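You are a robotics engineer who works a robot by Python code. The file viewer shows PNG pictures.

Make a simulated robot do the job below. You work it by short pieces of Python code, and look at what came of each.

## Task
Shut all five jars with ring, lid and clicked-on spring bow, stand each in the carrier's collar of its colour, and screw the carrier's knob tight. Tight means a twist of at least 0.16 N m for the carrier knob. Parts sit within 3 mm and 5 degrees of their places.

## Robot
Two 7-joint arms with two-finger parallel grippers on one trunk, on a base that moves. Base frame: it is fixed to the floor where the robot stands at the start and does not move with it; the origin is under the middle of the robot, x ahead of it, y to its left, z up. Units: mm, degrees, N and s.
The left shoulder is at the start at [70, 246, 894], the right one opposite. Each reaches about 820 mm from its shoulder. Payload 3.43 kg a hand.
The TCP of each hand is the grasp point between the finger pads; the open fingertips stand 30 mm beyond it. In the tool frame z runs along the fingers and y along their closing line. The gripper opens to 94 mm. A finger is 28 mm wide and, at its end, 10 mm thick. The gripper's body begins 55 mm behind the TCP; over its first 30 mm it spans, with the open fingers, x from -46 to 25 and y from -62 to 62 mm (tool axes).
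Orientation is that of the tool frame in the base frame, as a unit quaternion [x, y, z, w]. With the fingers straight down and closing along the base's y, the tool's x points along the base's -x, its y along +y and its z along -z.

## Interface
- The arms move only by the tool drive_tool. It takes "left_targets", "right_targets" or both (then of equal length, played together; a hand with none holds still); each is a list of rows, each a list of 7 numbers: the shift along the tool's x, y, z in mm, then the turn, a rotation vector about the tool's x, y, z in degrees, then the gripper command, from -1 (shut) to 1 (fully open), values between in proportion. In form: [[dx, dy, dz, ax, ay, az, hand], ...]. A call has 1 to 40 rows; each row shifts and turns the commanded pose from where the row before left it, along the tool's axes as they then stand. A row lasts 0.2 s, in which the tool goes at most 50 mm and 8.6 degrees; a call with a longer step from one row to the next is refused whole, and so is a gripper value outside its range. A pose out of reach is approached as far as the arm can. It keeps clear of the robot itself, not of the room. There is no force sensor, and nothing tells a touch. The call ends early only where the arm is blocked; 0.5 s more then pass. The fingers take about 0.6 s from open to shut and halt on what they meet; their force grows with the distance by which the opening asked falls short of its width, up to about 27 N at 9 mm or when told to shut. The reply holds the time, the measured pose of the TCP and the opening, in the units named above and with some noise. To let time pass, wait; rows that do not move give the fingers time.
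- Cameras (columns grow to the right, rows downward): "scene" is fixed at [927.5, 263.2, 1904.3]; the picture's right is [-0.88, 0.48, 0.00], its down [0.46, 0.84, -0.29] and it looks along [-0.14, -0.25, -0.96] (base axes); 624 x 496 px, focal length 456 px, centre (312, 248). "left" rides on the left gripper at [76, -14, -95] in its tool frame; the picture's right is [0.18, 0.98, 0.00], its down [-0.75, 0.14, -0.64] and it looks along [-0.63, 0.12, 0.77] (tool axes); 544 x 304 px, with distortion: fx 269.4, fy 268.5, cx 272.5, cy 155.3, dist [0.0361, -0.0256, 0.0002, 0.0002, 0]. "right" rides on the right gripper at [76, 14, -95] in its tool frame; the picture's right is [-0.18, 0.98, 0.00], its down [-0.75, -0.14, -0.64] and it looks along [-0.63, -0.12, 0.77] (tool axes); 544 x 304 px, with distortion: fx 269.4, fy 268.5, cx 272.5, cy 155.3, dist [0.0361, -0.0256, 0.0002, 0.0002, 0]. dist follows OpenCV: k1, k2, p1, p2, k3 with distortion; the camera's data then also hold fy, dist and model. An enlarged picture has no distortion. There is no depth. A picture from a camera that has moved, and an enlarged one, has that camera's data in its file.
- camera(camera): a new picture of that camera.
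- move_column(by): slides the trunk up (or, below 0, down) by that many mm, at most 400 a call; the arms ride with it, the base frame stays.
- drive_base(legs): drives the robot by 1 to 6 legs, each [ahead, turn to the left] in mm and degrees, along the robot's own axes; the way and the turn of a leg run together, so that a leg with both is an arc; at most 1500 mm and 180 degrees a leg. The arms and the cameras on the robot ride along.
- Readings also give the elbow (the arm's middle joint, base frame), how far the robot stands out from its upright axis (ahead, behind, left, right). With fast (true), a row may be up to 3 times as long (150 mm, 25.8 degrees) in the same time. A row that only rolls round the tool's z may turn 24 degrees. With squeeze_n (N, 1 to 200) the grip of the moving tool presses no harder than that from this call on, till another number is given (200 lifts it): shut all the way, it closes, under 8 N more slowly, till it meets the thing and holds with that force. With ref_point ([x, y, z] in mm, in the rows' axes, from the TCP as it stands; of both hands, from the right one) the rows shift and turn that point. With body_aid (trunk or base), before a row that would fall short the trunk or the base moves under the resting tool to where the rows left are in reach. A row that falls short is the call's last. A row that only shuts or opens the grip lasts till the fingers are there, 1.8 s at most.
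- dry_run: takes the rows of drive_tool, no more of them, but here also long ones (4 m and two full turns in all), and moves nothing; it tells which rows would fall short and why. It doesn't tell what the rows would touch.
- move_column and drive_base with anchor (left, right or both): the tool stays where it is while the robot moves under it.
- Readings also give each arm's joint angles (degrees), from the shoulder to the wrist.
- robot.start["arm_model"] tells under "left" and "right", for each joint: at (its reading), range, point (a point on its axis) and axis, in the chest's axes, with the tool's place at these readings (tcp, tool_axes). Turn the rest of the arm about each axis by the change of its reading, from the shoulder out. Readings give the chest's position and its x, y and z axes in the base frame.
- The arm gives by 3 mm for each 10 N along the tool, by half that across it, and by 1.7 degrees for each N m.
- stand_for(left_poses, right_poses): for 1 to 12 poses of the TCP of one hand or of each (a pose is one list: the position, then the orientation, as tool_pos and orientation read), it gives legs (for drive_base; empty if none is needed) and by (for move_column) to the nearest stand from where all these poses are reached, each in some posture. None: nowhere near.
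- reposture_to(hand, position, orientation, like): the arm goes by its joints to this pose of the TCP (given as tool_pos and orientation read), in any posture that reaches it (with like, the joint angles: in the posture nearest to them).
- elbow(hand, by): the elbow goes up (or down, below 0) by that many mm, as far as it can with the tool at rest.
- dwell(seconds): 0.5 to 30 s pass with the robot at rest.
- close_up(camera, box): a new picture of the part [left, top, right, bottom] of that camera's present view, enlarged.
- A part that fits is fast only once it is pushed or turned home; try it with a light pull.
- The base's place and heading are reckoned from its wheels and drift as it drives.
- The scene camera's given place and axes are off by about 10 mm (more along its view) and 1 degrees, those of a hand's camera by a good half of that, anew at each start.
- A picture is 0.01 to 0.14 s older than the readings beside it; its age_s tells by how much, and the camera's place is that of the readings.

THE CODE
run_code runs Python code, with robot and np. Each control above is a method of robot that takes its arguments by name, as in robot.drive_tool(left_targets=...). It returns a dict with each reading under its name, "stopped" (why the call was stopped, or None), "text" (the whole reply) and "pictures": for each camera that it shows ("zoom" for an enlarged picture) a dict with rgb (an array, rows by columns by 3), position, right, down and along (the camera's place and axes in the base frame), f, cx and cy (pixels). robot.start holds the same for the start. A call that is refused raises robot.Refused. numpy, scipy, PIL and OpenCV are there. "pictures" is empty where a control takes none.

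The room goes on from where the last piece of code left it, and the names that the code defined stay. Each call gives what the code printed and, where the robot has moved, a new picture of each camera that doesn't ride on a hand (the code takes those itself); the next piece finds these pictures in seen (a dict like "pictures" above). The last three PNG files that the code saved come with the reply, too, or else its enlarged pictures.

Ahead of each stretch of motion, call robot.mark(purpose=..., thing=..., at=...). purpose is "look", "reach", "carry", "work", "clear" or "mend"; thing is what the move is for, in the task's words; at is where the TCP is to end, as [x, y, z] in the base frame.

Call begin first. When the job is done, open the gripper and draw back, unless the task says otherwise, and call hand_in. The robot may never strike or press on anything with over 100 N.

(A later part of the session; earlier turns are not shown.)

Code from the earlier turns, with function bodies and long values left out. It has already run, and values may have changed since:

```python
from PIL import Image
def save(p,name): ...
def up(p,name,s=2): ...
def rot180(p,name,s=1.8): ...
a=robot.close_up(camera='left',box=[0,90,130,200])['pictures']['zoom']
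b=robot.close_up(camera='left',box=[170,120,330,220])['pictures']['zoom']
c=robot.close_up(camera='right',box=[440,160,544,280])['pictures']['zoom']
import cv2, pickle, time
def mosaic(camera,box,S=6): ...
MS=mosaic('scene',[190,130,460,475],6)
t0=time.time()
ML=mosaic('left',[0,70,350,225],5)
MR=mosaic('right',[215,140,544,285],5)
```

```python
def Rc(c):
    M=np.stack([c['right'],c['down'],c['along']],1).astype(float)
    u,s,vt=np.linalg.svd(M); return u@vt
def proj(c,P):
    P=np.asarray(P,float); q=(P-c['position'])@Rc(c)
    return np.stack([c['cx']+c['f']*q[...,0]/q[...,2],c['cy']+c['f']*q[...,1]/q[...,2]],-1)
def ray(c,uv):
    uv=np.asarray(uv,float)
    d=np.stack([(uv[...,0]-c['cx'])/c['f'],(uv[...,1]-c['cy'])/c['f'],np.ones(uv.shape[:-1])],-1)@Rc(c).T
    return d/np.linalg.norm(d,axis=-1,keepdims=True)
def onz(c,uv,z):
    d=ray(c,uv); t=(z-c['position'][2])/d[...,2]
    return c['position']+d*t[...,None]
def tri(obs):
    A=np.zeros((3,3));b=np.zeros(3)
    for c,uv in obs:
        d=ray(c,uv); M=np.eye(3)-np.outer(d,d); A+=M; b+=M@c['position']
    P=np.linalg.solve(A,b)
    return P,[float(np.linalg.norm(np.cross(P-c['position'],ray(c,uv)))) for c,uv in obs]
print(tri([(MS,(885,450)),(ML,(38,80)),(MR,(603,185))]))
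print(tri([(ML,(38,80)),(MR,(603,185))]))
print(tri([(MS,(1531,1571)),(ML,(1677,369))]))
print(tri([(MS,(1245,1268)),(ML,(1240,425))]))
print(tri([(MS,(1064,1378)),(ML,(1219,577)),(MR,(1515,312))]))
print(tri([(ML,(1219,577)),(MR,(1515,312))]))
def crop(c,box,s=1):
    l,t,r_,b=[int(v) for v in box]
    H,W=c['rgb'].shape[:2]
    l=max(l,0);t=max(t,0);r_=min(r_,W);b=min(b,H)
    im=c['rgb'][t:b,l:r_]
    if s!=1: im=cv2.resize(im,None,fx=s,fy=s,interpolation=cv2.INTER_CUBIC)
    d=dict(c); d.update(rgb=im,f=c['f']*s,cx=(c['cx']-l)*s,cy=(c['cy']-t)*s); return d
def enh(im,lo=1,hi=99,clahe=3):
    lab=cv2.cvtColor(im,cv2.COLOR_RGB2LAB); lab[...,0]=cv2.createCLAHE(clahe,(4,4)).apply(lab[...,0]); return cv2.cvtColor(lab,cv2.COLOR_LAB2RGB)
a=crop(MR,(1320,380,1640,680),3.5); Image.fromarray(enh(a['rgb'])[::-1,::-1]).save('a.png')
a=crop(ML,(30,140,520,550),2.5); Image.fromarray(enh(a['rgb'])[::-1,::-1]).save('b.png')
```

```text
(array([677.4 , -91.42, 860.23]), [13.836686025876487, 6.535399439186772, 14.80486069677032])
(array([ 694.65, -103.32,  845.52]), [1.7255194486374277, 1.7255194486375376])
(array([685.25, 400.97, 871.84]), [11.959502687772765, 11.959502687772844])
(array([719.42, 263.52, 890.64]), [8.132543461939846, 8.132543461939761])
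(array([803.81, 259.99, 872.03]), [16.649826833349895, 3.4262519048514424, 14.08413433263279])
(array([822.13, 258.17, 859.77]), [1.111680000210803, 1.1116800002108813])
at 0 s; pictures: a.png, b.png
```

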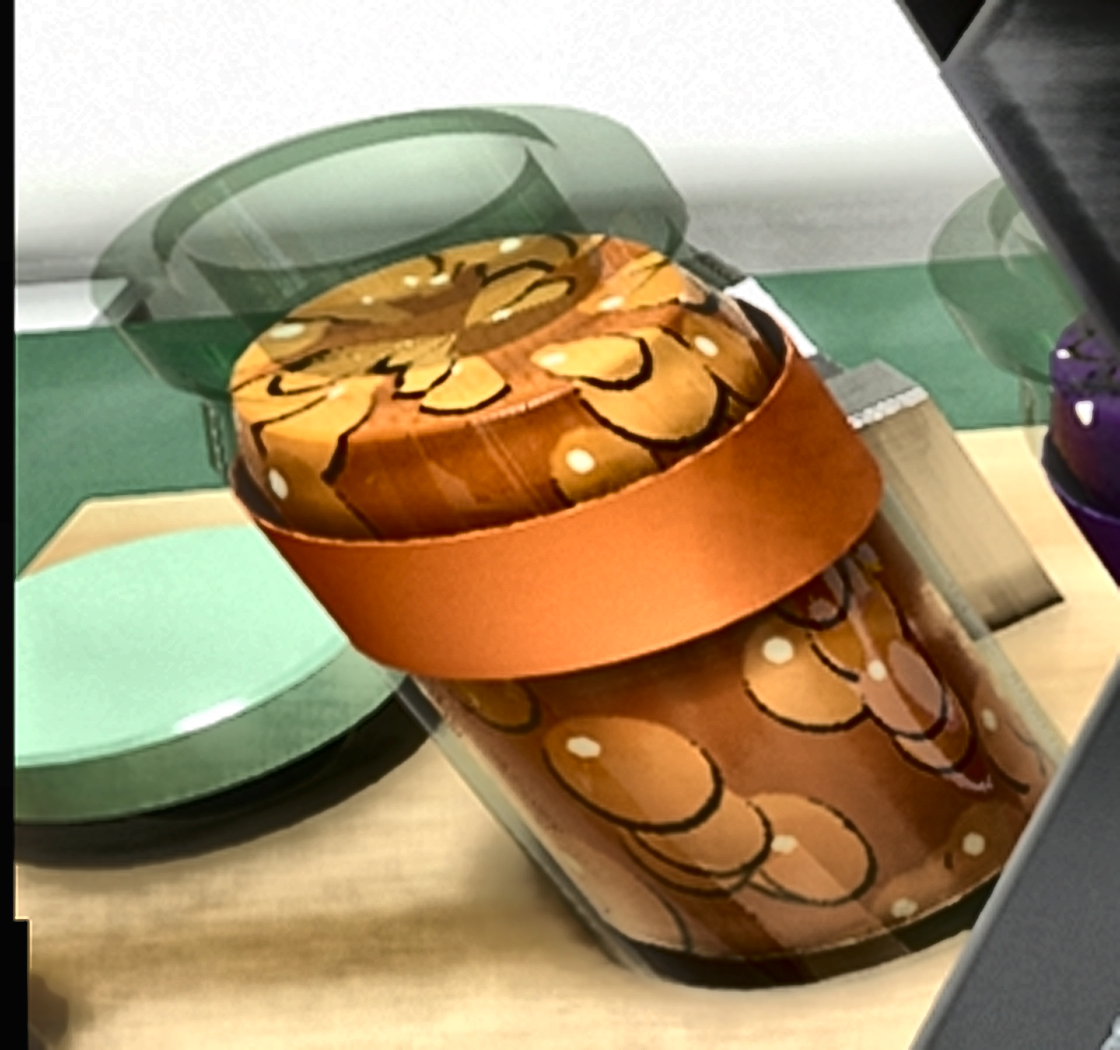

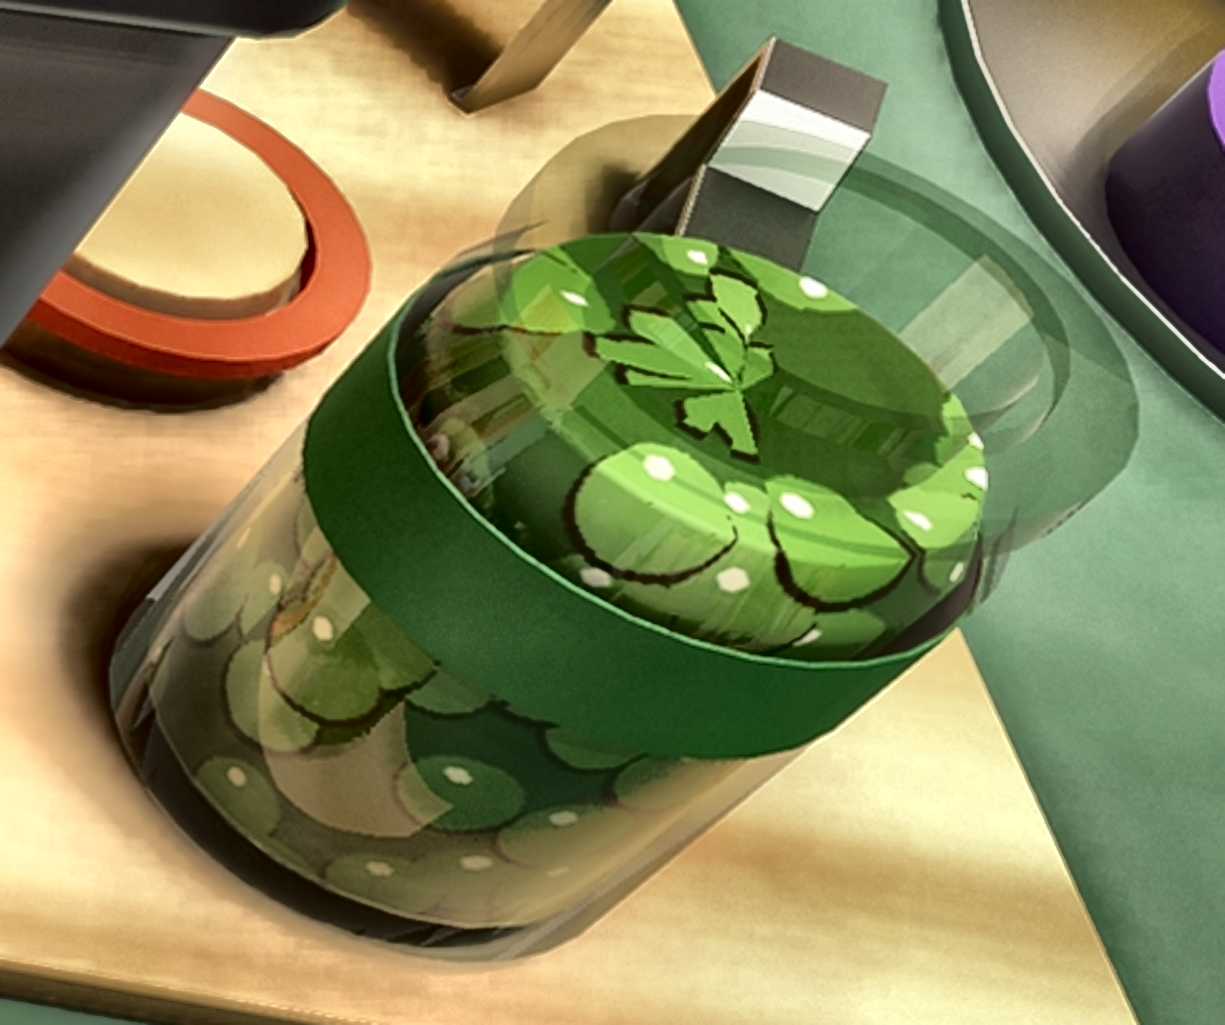

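```python
lib=r'''
import numpy as np, cv2
from scipy.spatial.transform import Rotation as Rot
from scipy.optimize import least_squares
from scipy.ndimage import map_coordinates, gaussian_filter1d
from PIL import Image
P={}; PR={}   # values, priors (mean, sigma)
def setp(n,v,sig=None):
    P[n]=np.atleast_1d(np.array(v,float)).copy()
    PR[n]=(P[n].copy(),np.broadcast_to(np.array(100. if sig is None else sig,float),P[n].shape).copy())
V={}
def addview(name,c,stand=None,sig=(0.3,0.06)):
    c=dict(c); c['R0']=Rc(c); c['vid']=name; c['stand']=stand; V[name]=c
    if c['name']!='scene': setp('v_'+name,np.zeros(6),[sig[0]]*3+[sig[1]]*3)
    return c
def rv(a):
    return cv2.Rodrigues(np.radians(np.asarray(a,float)))[0]
def campose(vn,p=None):
    p=P if p is None else p
    c=V[vn]; m=p['m_'+c['name']]
    R=c['R0']@rv(m[3:]); t=c['position']+c['R0']@m[:3]
    if c['name']!='scene':
        e=p['v_'+vn]; R=rv(e[3:])@R; t=t+e[:3]
    if c['stand'] is not None:
        s=p['s_'+c['stand']]; Rz=rv([0,0,s[2]]); o=np.array([850.,100,0]); R=Rz@R; t=Rz@(t-o)+o+np.array([s[0],s[1],0])
    return R,t
def cam(vn,p=None):
    R,t=campose(vn,p); c=dict(V[vn]); c.update(position=t,right=R[:,0],down=R[:,1],along=R[:,2]); return c
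def vproj(vn,X,p=None,pose=None):
    R,t=campose(vn,p) if pose is None else pose
    c=V[vn]; q=(X-t)@R
    return np.stack([c['cx']+c['f']*q[...,0]/q[...,2],c['cy']+c['f']*q[...,1]/q[...,2]],-1)
def circ(xy,z,r,t):
    return np.stack([xy[0]+r*np.cos(t),xy[1]+r*np.sin(t),np.full(t.shape,1.0)*z],-1)
def seg(a,b,t):
    a=np.asarray(a,float);b=np.asarray(b,float); return a+(b-a)*t[:,None]
OBS={}
def snap(vn,key,fn,ts,w=6,thr=6,sm=1.0,dark=None,pol=None,wt=1.0,mask=None,deps=None,near=0.0):
    c=V[vn]; im=c['rgb']; H,W=im.shape[:2]
    ts=np.asarray(ts,float)
    uv=vproj(vn,fn(P,ts)); d=vproj(vn,fn(P,ts+1e-3))-uv; d/=np.linalg.norm(d,axis=1,keepdims=True)+1e-12
    n=np.stack([-d[:,1],d[:,0]],1)
    s=np.arange(-w-4,w+4.01,0.5)
    prof=0
    for o in (-1.5,0,1.5):
        pts=uv[:,None,:]+n[:,None,:]*s[None,:,None]+d[:,None,:]*o-0.5
        prof=prof+np.stack([map_coordinates(im[...,k],[pts[...,1],pts[...,0]],order=1,mode='nearest',output=np.float32) for k in range(3)],-1)/3
    g=gaussian_filter1d(prof,sm*2,axis=1,order=1)*2
    gm=np.linalg.norm(g,axis=-1) if pol is None else np.maximum(g@np.asarray(pol,float),0)
    gs=gm*np.exp(-near*(s/w)**2)[None]; gs[:,np.abs(s)>w]=0
    i=gs.argmax(1); k=np.arange(len(ts)); i=np.clip(i,1,len(s)-2)
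    a,b,cc=gm[k,i-1],gm[k,i],gm[k,i+1]; off=np.clip(0.5*(a-cc)/np.minimum(a-2*b+cc,-1e-6),-1,1)
    so=s[i]+off*0.5
    q=uv+n*so[:,None]
    ok=(b>thr)&(np.abs(s[i])<w-0.4)&(q[:,0]>w+4)&(q[:,1]>w+4)&(q[:,0]<W-w-4)&(q[:,1]<H-w-4)
    if dark is not None: ok&=prof.max(-1).min(1)>dark
    for mk in (c.get('occ'),mask):
        if mk is not None:
            qi=np.clip(q.astype(int),0,[W-1,H-1]); ok&=~mk[qi[:,1],qi[:,0]]
    if ok.sum()==0: OBS.pop((vn,key),None); return 0
    OBS[(vn,key)]=dict(fn=fn,t=ts[ok],n=n[ok],uv=q[ok],wt=wt)
    return int(ok.sum())
def addpt(vn,key,fn,uv,wt=3.0):
    OBS[(vn,key)]=dict(fn=lambda p,t:np.repeat(np.asarray(fn(p),float)[None],2,0),t=np.zeros(2),n=np.eye(2),uv=np.array([uv,uv],float),wt=wt)
class Rec(dict):
    def __init__(s,d): s.d=d; s.used=set()
    def __getitem__(s,k): s.used.add(k); return s.d[k]
def ores(k,p):
    o=OBS[k]; return ((vproj(k[0],o['fn'](p,o['t']),p)-o['uv'])*o['n']).sum(1)
def solve(free=None,keys=None,it=8,fs=1.0,fixed=(),verbose=True):
    keys=list(OBS) if keys is None else keys
    dep={}
    for k in keys:
        r=Rec(P); ores(k,r); dep[k]=r.used
    allu=sorted(set().union(*dep.values()))
    free=[n for n in allu if (free is None or n in free) and n not in fixed]
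    idx={};N=0
    for n in free: idx[n]=N; N+=len(P[n])
    keys=[k for k in keys if any(n in idx for n in dep[k])]
    for _ in range(it):
        Hs=np.zeros((N,N)); g=np.zeros(N)
        for k in keys:
            r0=ores(k,P); cols=[];J=[]
            for n in dep[k]:
                if n not in idx: continue
                for j in range(len(P[n])):
                    old=P[n][j]; P[n][j]=old+1e-3; J.append((ores(k,P)-r0)/1e-3); P[n][j]=old; cols.append(idx[n]+j)
            J=np.array(J).T
            w=OBS[k]['wt']**2/(1+(r0/fs)**2)*min(1.0,20/len(r0))
            Hs[np.ix_(cols,cols)]+=J.T@(J*w[:,None]); g[cols]+=J.T@(r0*w)
        for n in free:
            m,sg=PR[n]; ii=np.arange(idx[n],idx[n]+len(m)); Hs[ii,ii]+=1/sg**2; g[ii]+=(P[n]-m)/sg**2
        dx=-np.linalg.solve(Hs,g)
        for n in free: P[n]+=dx[idx[n]:idx[n]+len(P[n])]
        if np.abs(dx).max()<2e-3: break
    C=np.sqrt(np.diag(np.linalg.inv(Hs)))
    SD={n:C[idx[n]:idx[n]+len(P[n])] for n in free}
    if verbose:
        rr=np.concatenate([ores(k,P) for k in keys]); print('n',len(rr),'med|r|',round(float(np.median(np.abs(rr))),3),'p90',round(float(np.percentile(np.abs(rr),90)),3))
    return SD
def show(vn,name,curves=(),box=None,s=1,pts=True,flip=False,e=False):
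    c=V[vn]; im=c['rgb']; l=t=0
    if box is not None:
        l,t,r_,b=[int(v) for v in box]; l=max(l,0);t=max(t,0); im=im[t:b,l:r_]
    if e: im=enh(np.ascontiguousarray(im))
    im=cv2.resize(im,None,fx=s,fy=s,interpolation=cv2.INTER_CUBIC if s>=1 else cv2.INTER_AREA).copy()
    f=lambda uv:np.round((((uv-[l,t])*s)-0.5)*16).clip(-1e6,1e6).astype(np.int32)
    for X in curves:
        cv2.polylines(im,[f(vproj(vn,np.asarray(X,float)))],False,(0,60,255),1,cv2.LINE_AA,4)
    if pts:
        for k,o in OBS.items():
            if k[0]==vn:
                r=np.abs(ores(k,P))
                for q,ri in zip(f(o['uv']),r): cv2.circle(im,tuple(int(x) for x in q),22,(0,255,255) if ri<1.5 else (255,0,255),-1,cv2.LINE_AA,4)
    if flip: im=im[::-1,::-1]
    if name: Image.fromarray(np.ascontiguousarray(im)).save(name)
    return im
TT=np.linspace(0,2*np.pi,97)
'''
open('lib.py','w').write(lib); exec(lib)
setp('m_scene',np.zeros(6),[10,10,18,1,1,1]); setp('m_left',np.zeros(6),[4,4,4,.5,.5,.5]); setp('m_right',np.zeros(6),[4,4,4,.5,.5,.5])
addview('S0',MS); addview('L0',ML); addview('R0',MR)
setp('zb',845,30)
setp('board',[850,150,0,155,250],[100,100,10,50,50])
def bc(p,i,dz=0):
    b=p['board']; sx,sy=[(-1,-1),(-1,1),(1,1),(1,-1)][i%4]; a=np.radians(b[2])
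    return np.array([b[0]+np.cos(a)*sx*b[3]-np.sin(a)*sy*b[4],b[1]+np.sin(a)*sx*b[3]+np.cos(a)*sy*b[4],p['zb'][0]+dz])
for i,uv in enumerate([(885,450),(1531,1571),(728,2022),(160,803)]): addpt('S0',('bc',i),lambda p,i=i:bc(p,i),uv,1)
addpt('L0',('bc',0),lambda p:bc(p,0),(38,80),1); addpt('R0',('bc',0),lambda p:bc(p,0),(603,185),1); addpt('L0',('bc',1),lambda p:bc(p,1),(1677,369),1)
ringS=[(736,768),(840,962),(949,1166),(1064,1379),(1184,1603)]
lidS=[(1072,929),(1245,1267),(1380,1502),(541,1348),(846,1792)]
setp('h_ring',14,10); setp('h_lid',16,10)
for i in range(5):
    setp('ring%d'%i,onz(MS,ringS[i],860)[:2]); addpt('S0',('ringc',i),lambda p,i=i:np.r_[p['ring%d'%i],p['zb']+p['h_ring']],ringS[i],1)
    setp('lid%d'%i,onz(MS,lidS[i],860)[:2]); addpt('S0',('lidc',i),lambda p,i=i:np.r_[p['lid%d'%i],p['zb']+p['h_lid']],lidS[i],1)
for i,uv in [(2,(978,540)),(3,(1219,576)),(4,(1448,612))]: addpt('L0',('ringc',i),lambda p,i=i:np.r_[p['ring%d'%i],p['zb']+p['h_ring']],uv,.5)
addpt('R0',('ringc',3),lambda p,i=3:np.r_[p['ring%d'%i],p['zb']+p['h_ring']],(1515,312),.5)
for i,uv in [(1,(1240,425)),(2,(1513,468))]: addpt('L0',('lidc',i),lambda p,i=i:np.r_[p['lid%d'%i],p['zb']+p['h_lid']],uv,.5)
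SD=solve(fs=1000,it=20)
for n in SD: print(n,P[n],SD[n])
```

```text
n 46 med|r| 0.107 p90 0.424
board [858.77 142.67  -1.3  164.18 248.83] [6.26 3.99 0.36 1.89 2.83]
h_lid [17.73] [0.86]
h_ring [12.36] [1.05]
lid0 [728.19 111.96] [5.16 3.56]
lid1 [737.35 252.94] [5.18 4.23]
lid2 [738.7  347.12] [5.25 4.98]
lid3 [979.95 153.97] [7.39 4.36]
lid4 [955.56 340.68] [7.15 5.41]
m_left [-1.12 -0.65 -2.27  0.08 -0.17 -0.14] [3.55 3.43 3.36 0.42 0.34 0.29]
m_right [ 1.32 -0.91  0.48  0.15  0.06  0.  ] [3.68 3.51 3.53 0.42 0.33 0.31]
m_scene [-6.87  7.16  2.79  0.67 -1.13  0.28] [6.44 5.47 9.02 0.24 0.25 0.35]
ring0 [809.98  -8.41] [5.99 3.67]
ring1 [812.02  79.41] [5.9  3.66]
ring2 [814.12 167.48] [5.84 3.92]
ring3 [815.94 255.5 ] [5.85 4.42]
ring4 [818.14 343.48] [5.91 5.1 ]
v_L0 [-0.01 -0.01  0.01 -0.    0.   -0.  ] [0.3  0.3  0.3  0.06 0.06 0.06]
v_R0 [-0.    0.01 -0.01  0.    0.    0.  ] [0.3  0.3  0.3  0.06 0.06 0.06]
zb [850.57] [6.03]
at 0 s; pictures: none, as the robot has not moved
```

```python
cS=cam('S0')
def fromplain(uv): return ((np.array(uv,float)-[190,130])*6)
for nm,uv in [('near-right',(304,15)),('far-right',(110,96)),('near-left',(536,375)),('far edge',(287,494)),('left edge',(325,494))]:
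    print(nm,onz(cS,fromplain(uv),845))
for uv in [(0,428),(212,381),(270,494)]: print('white',onz(cS,fromplain(uv),850),onz(cS,fromplain(uv),0))
for uv in [(430,222),(435,180),(465,160)]: print('base',onz(cS,fromplain(uv),250),onz(cS,fromplain(uv),100))
for nm,uv in [('post foot',(324,338)),('orange',(294,155)),('red',(482,236)),('purple',(446,430)),('yellow',(232,468)),('green',(140,295))]: print(nm,onz(cS,uv,850 if nm=='post foot' else 875))
for nm,uv in [('green',(910,588)),('red',(320,885)),('yellow',(580,1030)),('purple',(735,1218)),('orange',(829,1485))]: print('jar',nm,onz(cS,uv,935))
print('knob',onz(cS,(1028,1707),885))
for uv in [(650,610),(510,740),(1115,1065),(430,1142),(652,1655)]: print('bow',onz(cS,uv,880))
a=robot.close_up(camera='scene',box=[400,0,624,330])['pictures']['zoom']; up(a,'a.png',2)
a=robot.close_up(camera='right',box=[0,0,300,170])['pictures']['zoom']; rot180(a,'b.png',2)
```

```text
near-right [ 480.63 -667.75  845.  ]
far-right [1073.58 -686.51  845.  ]
near-left [503.94 461.24 845.  ]
far edge [1097.99  409.32  845.  ]
left edge [1028.53  446.67  845.  ]
white [1588.35   -1.59  850.  ] [2116.31 -217.69    0.  ]
white [1140.07  130.22  850.  ] [1304.99   20.88    0.  ]
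white [1128.22  391.97  850.  ] [1283.55  494.6     0.  ]
base [271.5 -79.3 250. ] [ 211.04 -110.63  100.  ]
base [ 157.69 -219.05  250.  ] [  86.87 -263.09  100.  ]
base [   4.91 -235.02  250.  ] [ -79.8  -280.51  100.  ]
post foot [ 870.51 -261.41  850.  ]
orange [ 846.24 -330.96  875.  ]
red [ 794.04 -258.69  875.  ]
purple [ 846.48 -187.82  875.  ]
yellow [ 930.08 -215.07  875.  ]
green [ 930.43 -303.57  875.  ]
jar green [728.2  -19.61 935.  ]
jar red [972.43 -23.41 935.  ]
jar yellow [914.05  69.31 935.  ]
jar purple [897.2  154.22 935.  ]
jar orange [912.02 248.32 935.  ]
knob [886.08 345.51 885.  ]
bow [810.81 -77.47 880.  ]
bow [883.89 -56.41 880.  ]
bow [743.   166.24 880.  ]
bow [981.47  68.68 880.  ]
bow [993.51 267.97 880.  ]
at 0 s; pictures: a.png, b.png
```

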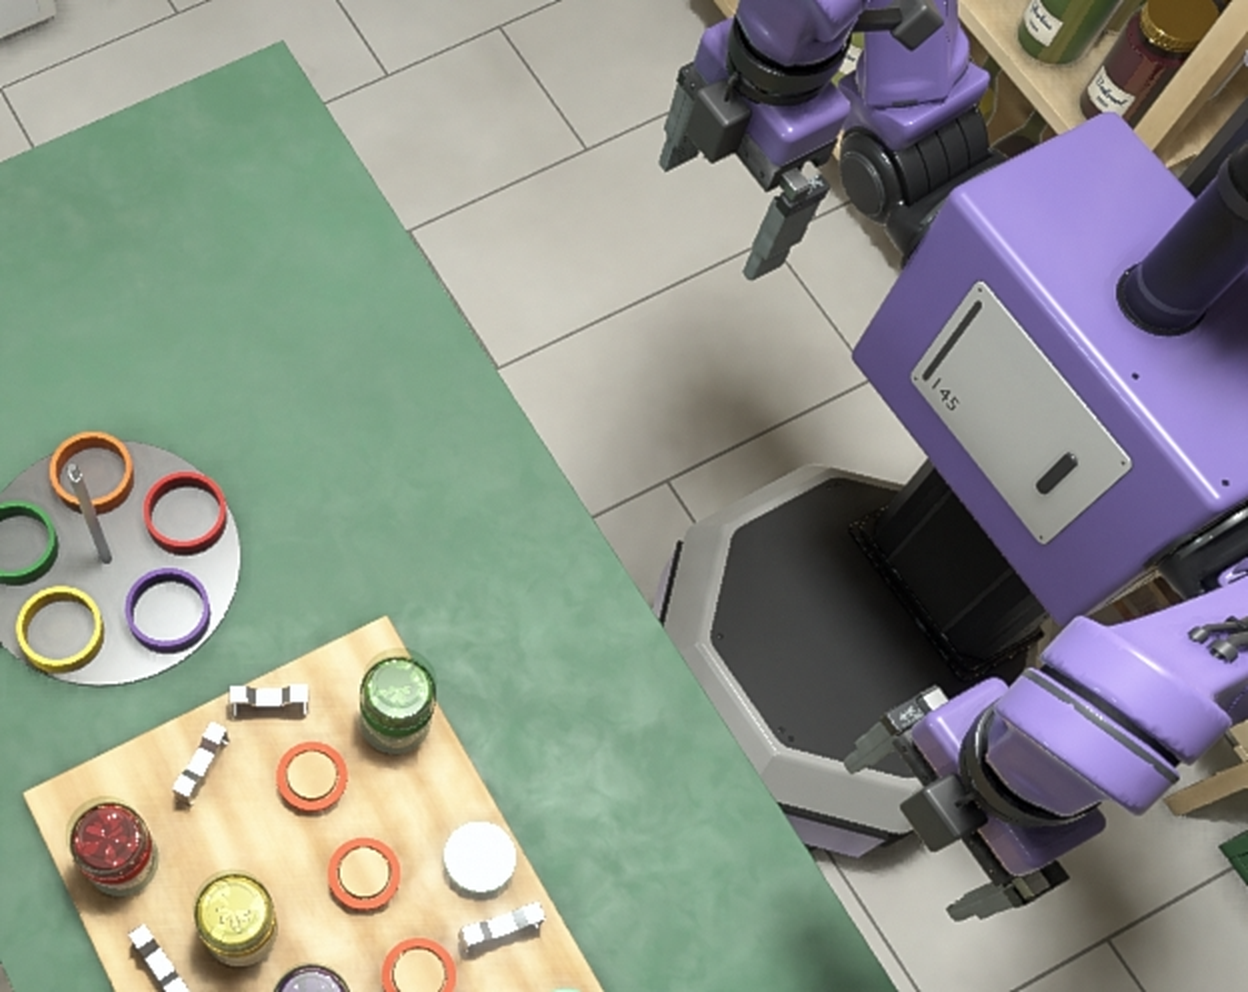

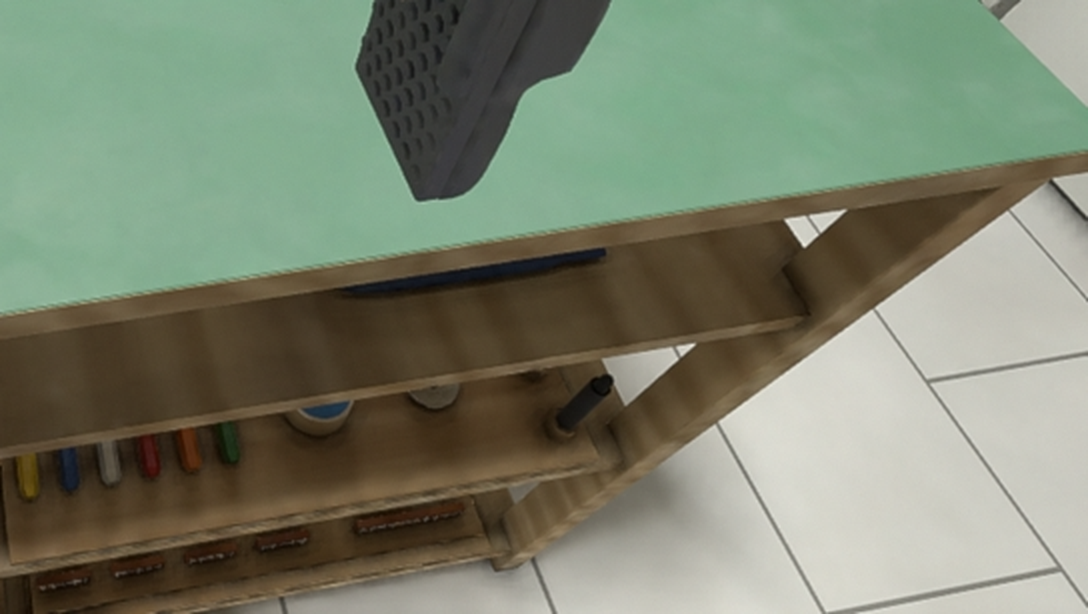

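```python
a=crop(MS,(440,560,760,850),4); Image.fromarray(a['rgb']).save('a.png')
a=crop(MR,(1280,110,1460,300),5); b=crop(ML,(230,470,410,660),5)
Image.fromarray(np.hstack([a['rgb'][::-1,::-1],b['rgb'][::-1,::-1]])).save('b.png')
a=crop(MS,(200,110,380,360),4); b=crop(MS,(940,1590,1120,1840),4)
Image.fromarray(np.hstack([a['rgb'],enh(b['rgb'])])).save('c.png')
```

```text
at 0 s; pictures: a.png, b.png, c.png
```

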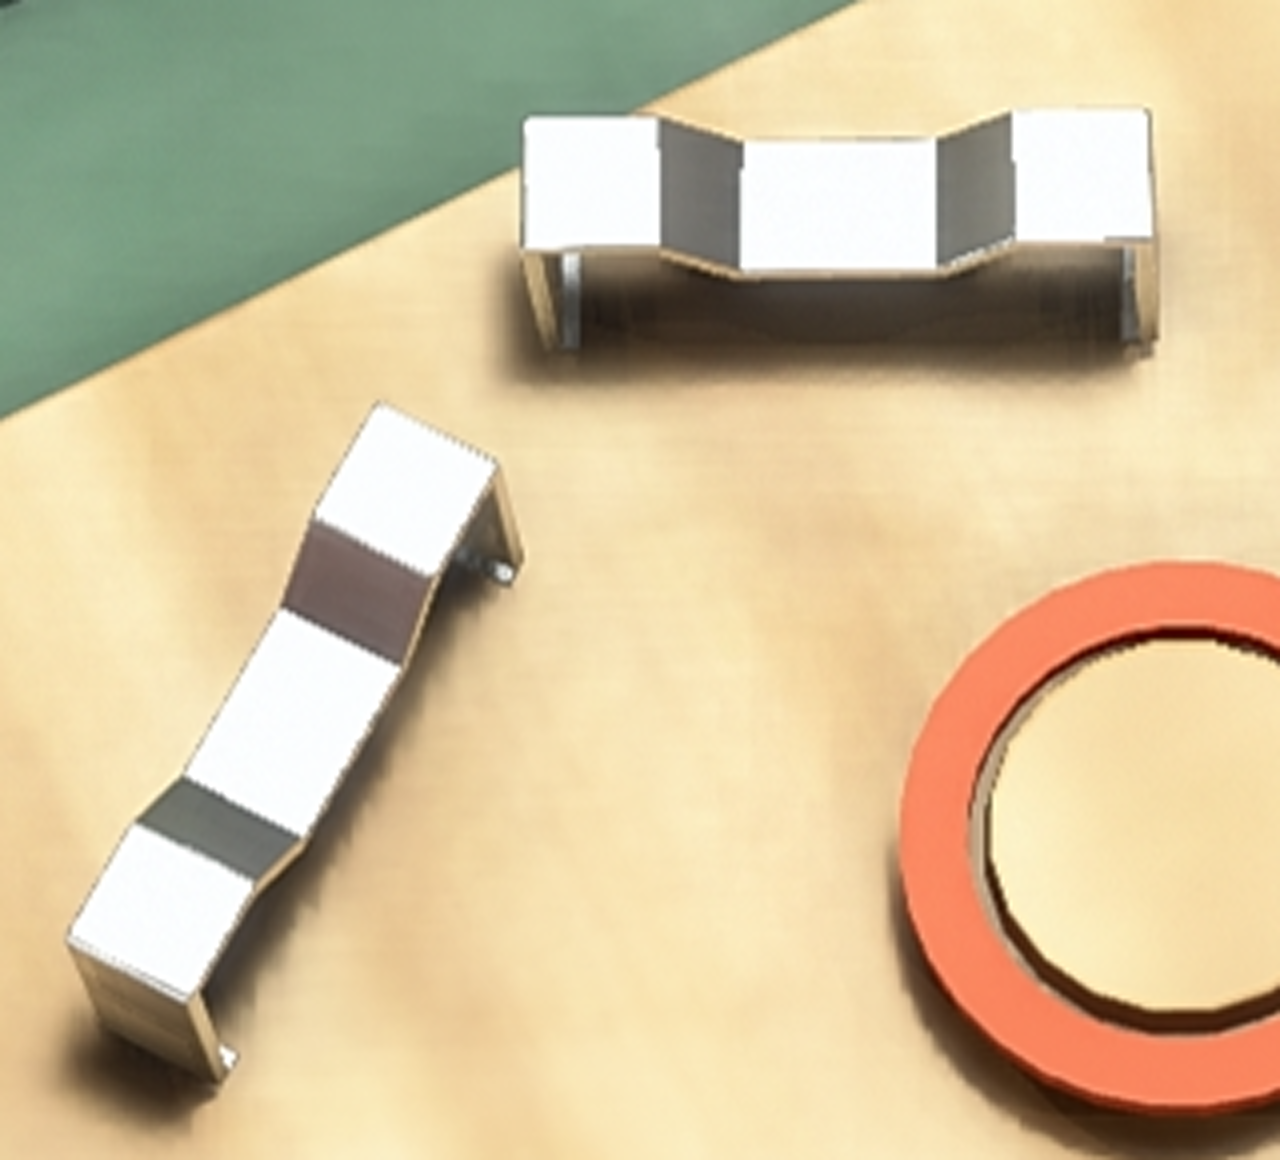

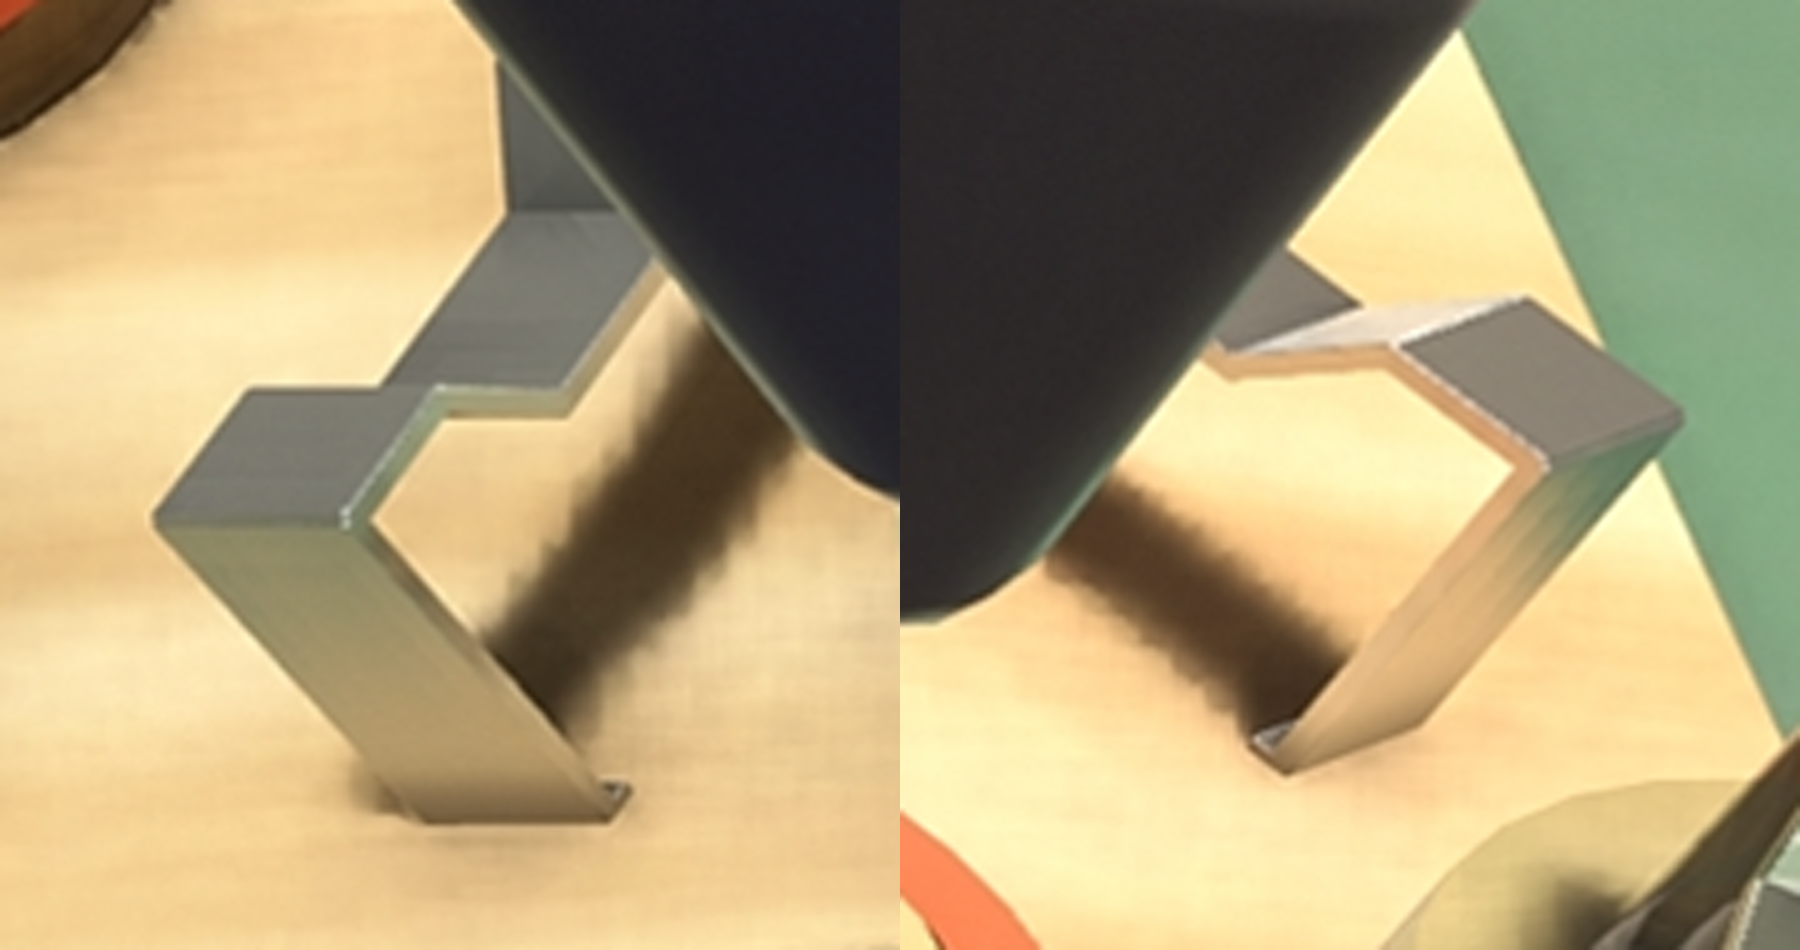

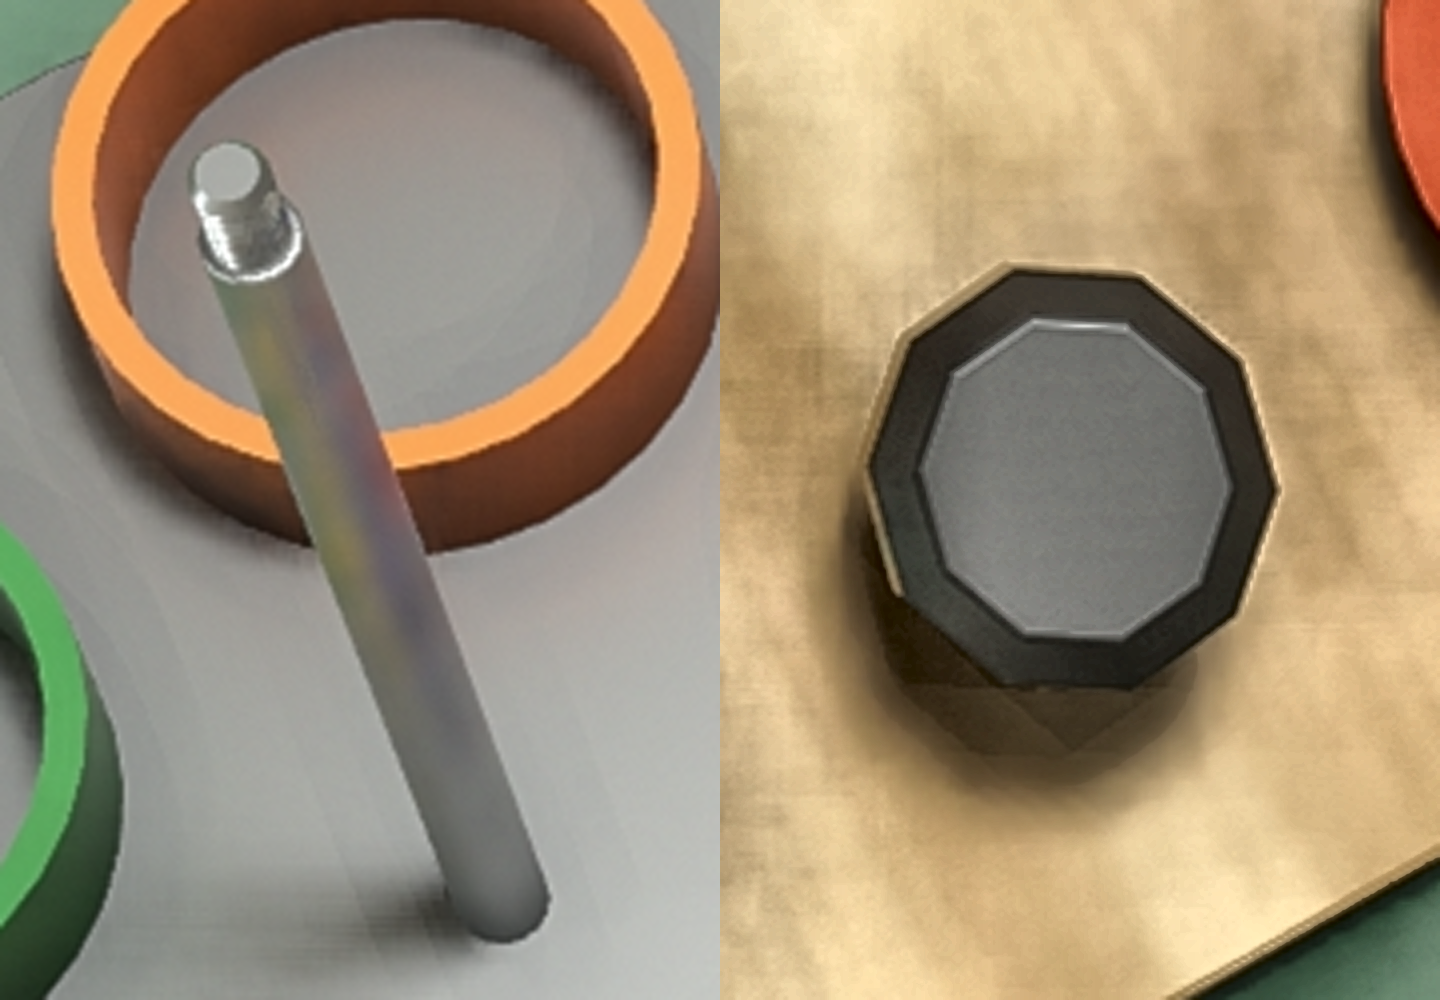

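```python
lib2=r'''
def occmask(c,thr=95,dil=9):
    im=c['rgb'].astype(int); mx=im.max(-1); mn=im.min(-1)
    m=((mx<thr)&(mx-mn<22)).astype(np.uint8)
    k=max(3,int(c['f']/60))
    m=cv2.morphologyEx(m,cv2.MORPH_OPEN,np.ones((k,k),np.uint8))
    n,lab,st,_=cv2.connectedComponentsWithStats(m)
    keep=[i for i in range(1,n) if st[i,4]>(c['f']*0.085)**2]
    m=np.isin(lab,keep).astype(np.uint8)
    m=cv2.morphologyEx(m,cv2.MORPH_CLOSE,np.ones((k*2,k*2),np.uint8))
    m|=(mx==0).astype(np.uint8)
    return cv2.dilate(m,np.ones((dil,dil),np.uint8))>0
def arcs(vn,xy,z,r,side,n=40,margin=12):
    # side: 'near' (wall facing the camera), 'far', 'all'
    if side=='all': return np.linspace(0,2*np.pi,n,endpoint=False)
    t=campose(vn)[1]; d=t[:2]-xy; D=np.linalg.norm(d); a=np.arctan2(d[1],d[0])
    if D<=r*1.05: return np.linspace(0,2*np.pi,n,endpoint=False) if side=='far' else np.zeros(0)
    h=np.arccos(r/D); m=np.radians(margin)
    if side=='near': return np.linspace(a-h+m,a+h-m,n//2) if h>m else np.zeros(0)
    return np.linspace(a+h+m*.5,a+2*np.pi-h-m*.5,n//2)
def fc(xyk,hk,rk,base='zb'):
    return lambda p,t:circ(p[xyk],p[base][0]+p[hk][0],p[rk][0],t)
def sc_(vn,xyk,hk,rk,side,w,base='zb',n=40,**kw):
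    ts=arcs(vn,P[xyk],0,P[rk][0],side,n)
    if len(ts)==0: return 0
    return snap(vn,(xyk,hk,rk,side),fc(xyk,hk,rk,base),ts,w=w,**kw)
def bowpt(p,k,u,v,z,z0=None):
    b=p[k]; a=np.radians(b[2]); z0=p['zb'][0] if z0 is None else z0
    return np.array([b[0]+np.cos(a)*u-np.sin(a)*v,b[1]+np.sin(a)*u+np.cos(a)*v,z0+z])
def bowprof(p):
    L,w,H,s1,s2,d=p['bowg']
    return [(-L,0),(-L,H),(-s1,H),(-s2,H-d),(s2,H-d),(s1,H),(L,H),(L,0)],w
def bowcurves(k,p=None,z0=None):
    p=P if p is None else p
    pr,w=bowprof(p)
    return [[bowpt(p,k,u,s*w,z,z0) for u,z in pr] for s in(-1,1)]+[[bowpt(p,k,u,s*w,z,z0) for s in(-1,1)] for u,z in pr]
def snapbow(vn,k,w,**kw):
    ts=np.linspace(.2,.8,5); C=campose(vn)[1]
    b=P[k]; a=np.radians(b[2]); d=C[:2]-b[:2]; cu=d@[np.cos(a),np.sin(a)]; cv=d@[-np.sin(a),np.cos(a)]
    def pt(p,j,s):
        pr,ww=bowprof(p); return bowpt(p,k,pr[j][0],s*ww,pr[j][1])
    n=0
    for j in (1,3,5):
        for s in(-1,1):
            if s*cv<P['bowg'][1]+10 or vn[0]=='S':
                n+=snap(vn,(k,'side',j,s),lambda p,t,j=j,s=s:seg(pt(p,j,s),pt(p,j+1,s),t),ts,w=w,near=1.0,**kw)
    for j in range(1,7):
        n+=snap(vn,(k,'cross',j),lambda p,t,j=j:seg(pt(p,j,-1),pt(p,j,1),t),ts,w=w,near=1.0,**kw)
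    if abs(cu)>P['bowg'][0]+20:
        j0,j1=(7,6) if cu>0 else (0,1)
        n+=snap(vn,(k,'foot'),lambda p,t:seg(pt(p,j0,-1),pt(p,j0,1),t),ts,w=w,near=1.0,**kw)
        s=-1 if cv>0 else 1
        n+=snap(vn,(k,'leg'),lambda p,t:seg(pt(p,j0,s),pt(p,j1,s),t),ts,w=w,near=1.0,**kw)
    return n
'''
open('lib2.py','w').write(lib2); exec(lib2)
for vn in('L0','R0'): V[vn]['occ']=occmask(V[vn])
setp('r_ring',27,5); setp('ri_ring',20.5,5); setp('r_lid',29,5); setp('h_lidb',8,5); setp('h_ringb',8,5)
setp('bowg',[32,7,32,18.5,10,8],5)
bowS=[[(571.5,589.5),(727,587.5),(728.2,619.5),(571,622)],[(457,795),(535,660.5),(564.2,675),(487.5,809.5)],[(1033,1073),(1188,1020),(1200,1050),(1045,1104)],[(402,1065),(492,1200),(461,1218),(371,1082)],[(607,1739),(662,1562),(697,1571),(641,1748)]]
for i,cs in enumerate(bowS):
    Q=onz(cam('S0'),cs,882); c=Q.mean(0); d=Q[1]-Q[0]+Q[2]-Q[3]; ang=np.degrees(np.arctan2(d[1],d[0])); setp('bow%d'%i,[c[0],c[1],ang])
    for j,(su,sv) in enumerate([(-1,1),(1,1),(1,-1),(-1,-1)]):
        addpt('S0',('bowc',i,j),lambda p,i=i,su=su,sv=sv:bowpt(p,'bow%d'%i,su*p['bowg'][0],sv*p['bowg'][1],p['bowg'][2]),cs[j],.7)
print([P['bow%d'%i] for i in range(5)])
# bow 2 seen by the hand cameras
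def bp(i,su,sv,top): return lambda p:bowpt(p,'bow%d'%i,su*p['bowg'][0],sv*p['bowg'][1],p['bowg'][2]*top)
addpt('R0','b2a',bp(2,1,-1,1),(1460-152/5,300-517/5),.7); addpt('R0','b2b',bp(2,1,1,1),(1460-342/5,300-520/5),.7)
addpt('R0','b2c',bp(2,1,-1,0),(1460-418/5,300-823/5),.7); addpt('R0','b2d',bp(2,1,1,0),(1460-612/5,300-821/5),.7)
SD=solve(fs=3,it=20)
for w in (6,4,3):
    for vn in('S0','L0','R0'):
        for i in range(5):
            sc_(vn,'ring%d'%i,'h_ring','r_ring','far',w); sc_(vn,'ring%d'%i,'h_ring','r_ring','near',w,near=1)
            sc_(vn,'lid%d'%i,'h_lid','r_lid','far',w)
        for j in range(4): snap(vn,('bedge',j),lambda p,t,j=j:seg(bc(p,j),bc(p,j+1),t),np.linspace(.03,.97,30),w=w,thr=10,pol=[.7,.7,.3] if False else None,near=1)
    snapbow('S0','bow0',w);snapbow('S0','bow1',w);snapbow('S0','bow2',w);snapbow('S0','bow3',w);snapbow('S0','bow4',w);snapbow('L0','bow2',w+2)
    for k in list(OBS):
        if k[1][0] in('ringc','lidc') : OBS[k]['wt']=0.1
    SD=solve(fs=1,it=8)
for n in SD: print(n,P[n],SD[n])
cur=[fc('ring%d'%i,'h_ring','r_ring')(P,TT) for i in range(5)]+[fc('lid%d'%i,'h_lid','r_lid')(P,TT) for i in range(5)]+sum([bowcurves('bow%d'%i) for i in range(5)],[])
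show('L0','a.png',cur,box=(850,220,1750,700),s=2); show('R0','b.png',cur,box=(1200,50,1640,600),s=2.5);
```

```text
[array([810.21, -78.91, 151.97]), array([ 882.56,  -57.55, -146.37]), array([742.18, 165.65, 170.28]), array([980.78,  68.84,  96.44]), array([ 993.28,  267.73, -136.4 ])]
n 94 med|r| 0.304 p90 1.475
n 1186 med|r| 0.234 p90 1.112
n 1226 med|r| 0.209 p90 0.962
n 1223 med|r| 0.203 p90 0.922
board [859.07 142.05  -1.4  163.98 248.44] [5.23 3.66 0.3  1.66 2.51]
bow0 [810.59 -78.29 151.73] [4.89 3.59 0.37]
bow1 [ 882.54  -56.99 -146.69] [5.48 3.74 0.35]
bow2 [743.11 166.   170.08] [4.29 3.4  0.32]
bow3 [981.14  68.35  96.39] [6.3  3.95 0.34]
bow4 [ 993.46  266.54 -136.98] [6.47 4.58 0.36]
bowg [30.74  6.76 32.29 17.43  9.67  7.92] [0.31 0.08 0.37 0.18 0.11 0.21]
h_lid [18.38] [0.27]
h_ring [14.78] [0.21]
lid0 [729.52 111.85] [4.17 3.22]
lid1 [738.46 252.37] [4.32 3.79]
lid2 [739.46 346.  ] [4.45 4.38]
lid3 [980.31 152.76] [6.3  4.09]
lid4 [956.65 339.62] [6.2  4.88]
m_left [-0.7  -1.31 -1.99 -0.22 -0.32 -0.2 ] [3.3  2.87 2.88 0.08 0.2  0.23]
m_right [ 1.24 -0.3   0.13 -0.04  0.09 -0.1 ] [3.55 2.97 2.91 0.09 0.2  0.23]
m_scene [-8.41  6.57  4.81  0.66 -1.06  0.39] [5.19 4.17 8.27 0.09 0.14 0.29]
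r_lid [27.29] [0.28]
r_ring [27.79] [0.28]
ring0 [810.66  -7.84] [4.84 3.41]
ring1 [812.82  79.69] [4.83 3.39]
ring2 [815.   167.22] [4.86 3.6 ]
ring3 [817.18 254.66] [4.94 3.99]
ring4 [819.31 342.07] [5.05 4.53]
v_L0 [-0.01 -0.01  0.   -0.   -0.   -0.  ] [0.3  0.3  0.3  0.06 0.06 0.06]
v_R0 [ 0.    0.01 -0.   -0.   -0.    0.  ] [0.3  0.3  0.3  0.06 0.06 0.06]
zb [852.65] [4.71]
at 0 s; pictures: a.png, b.png
```

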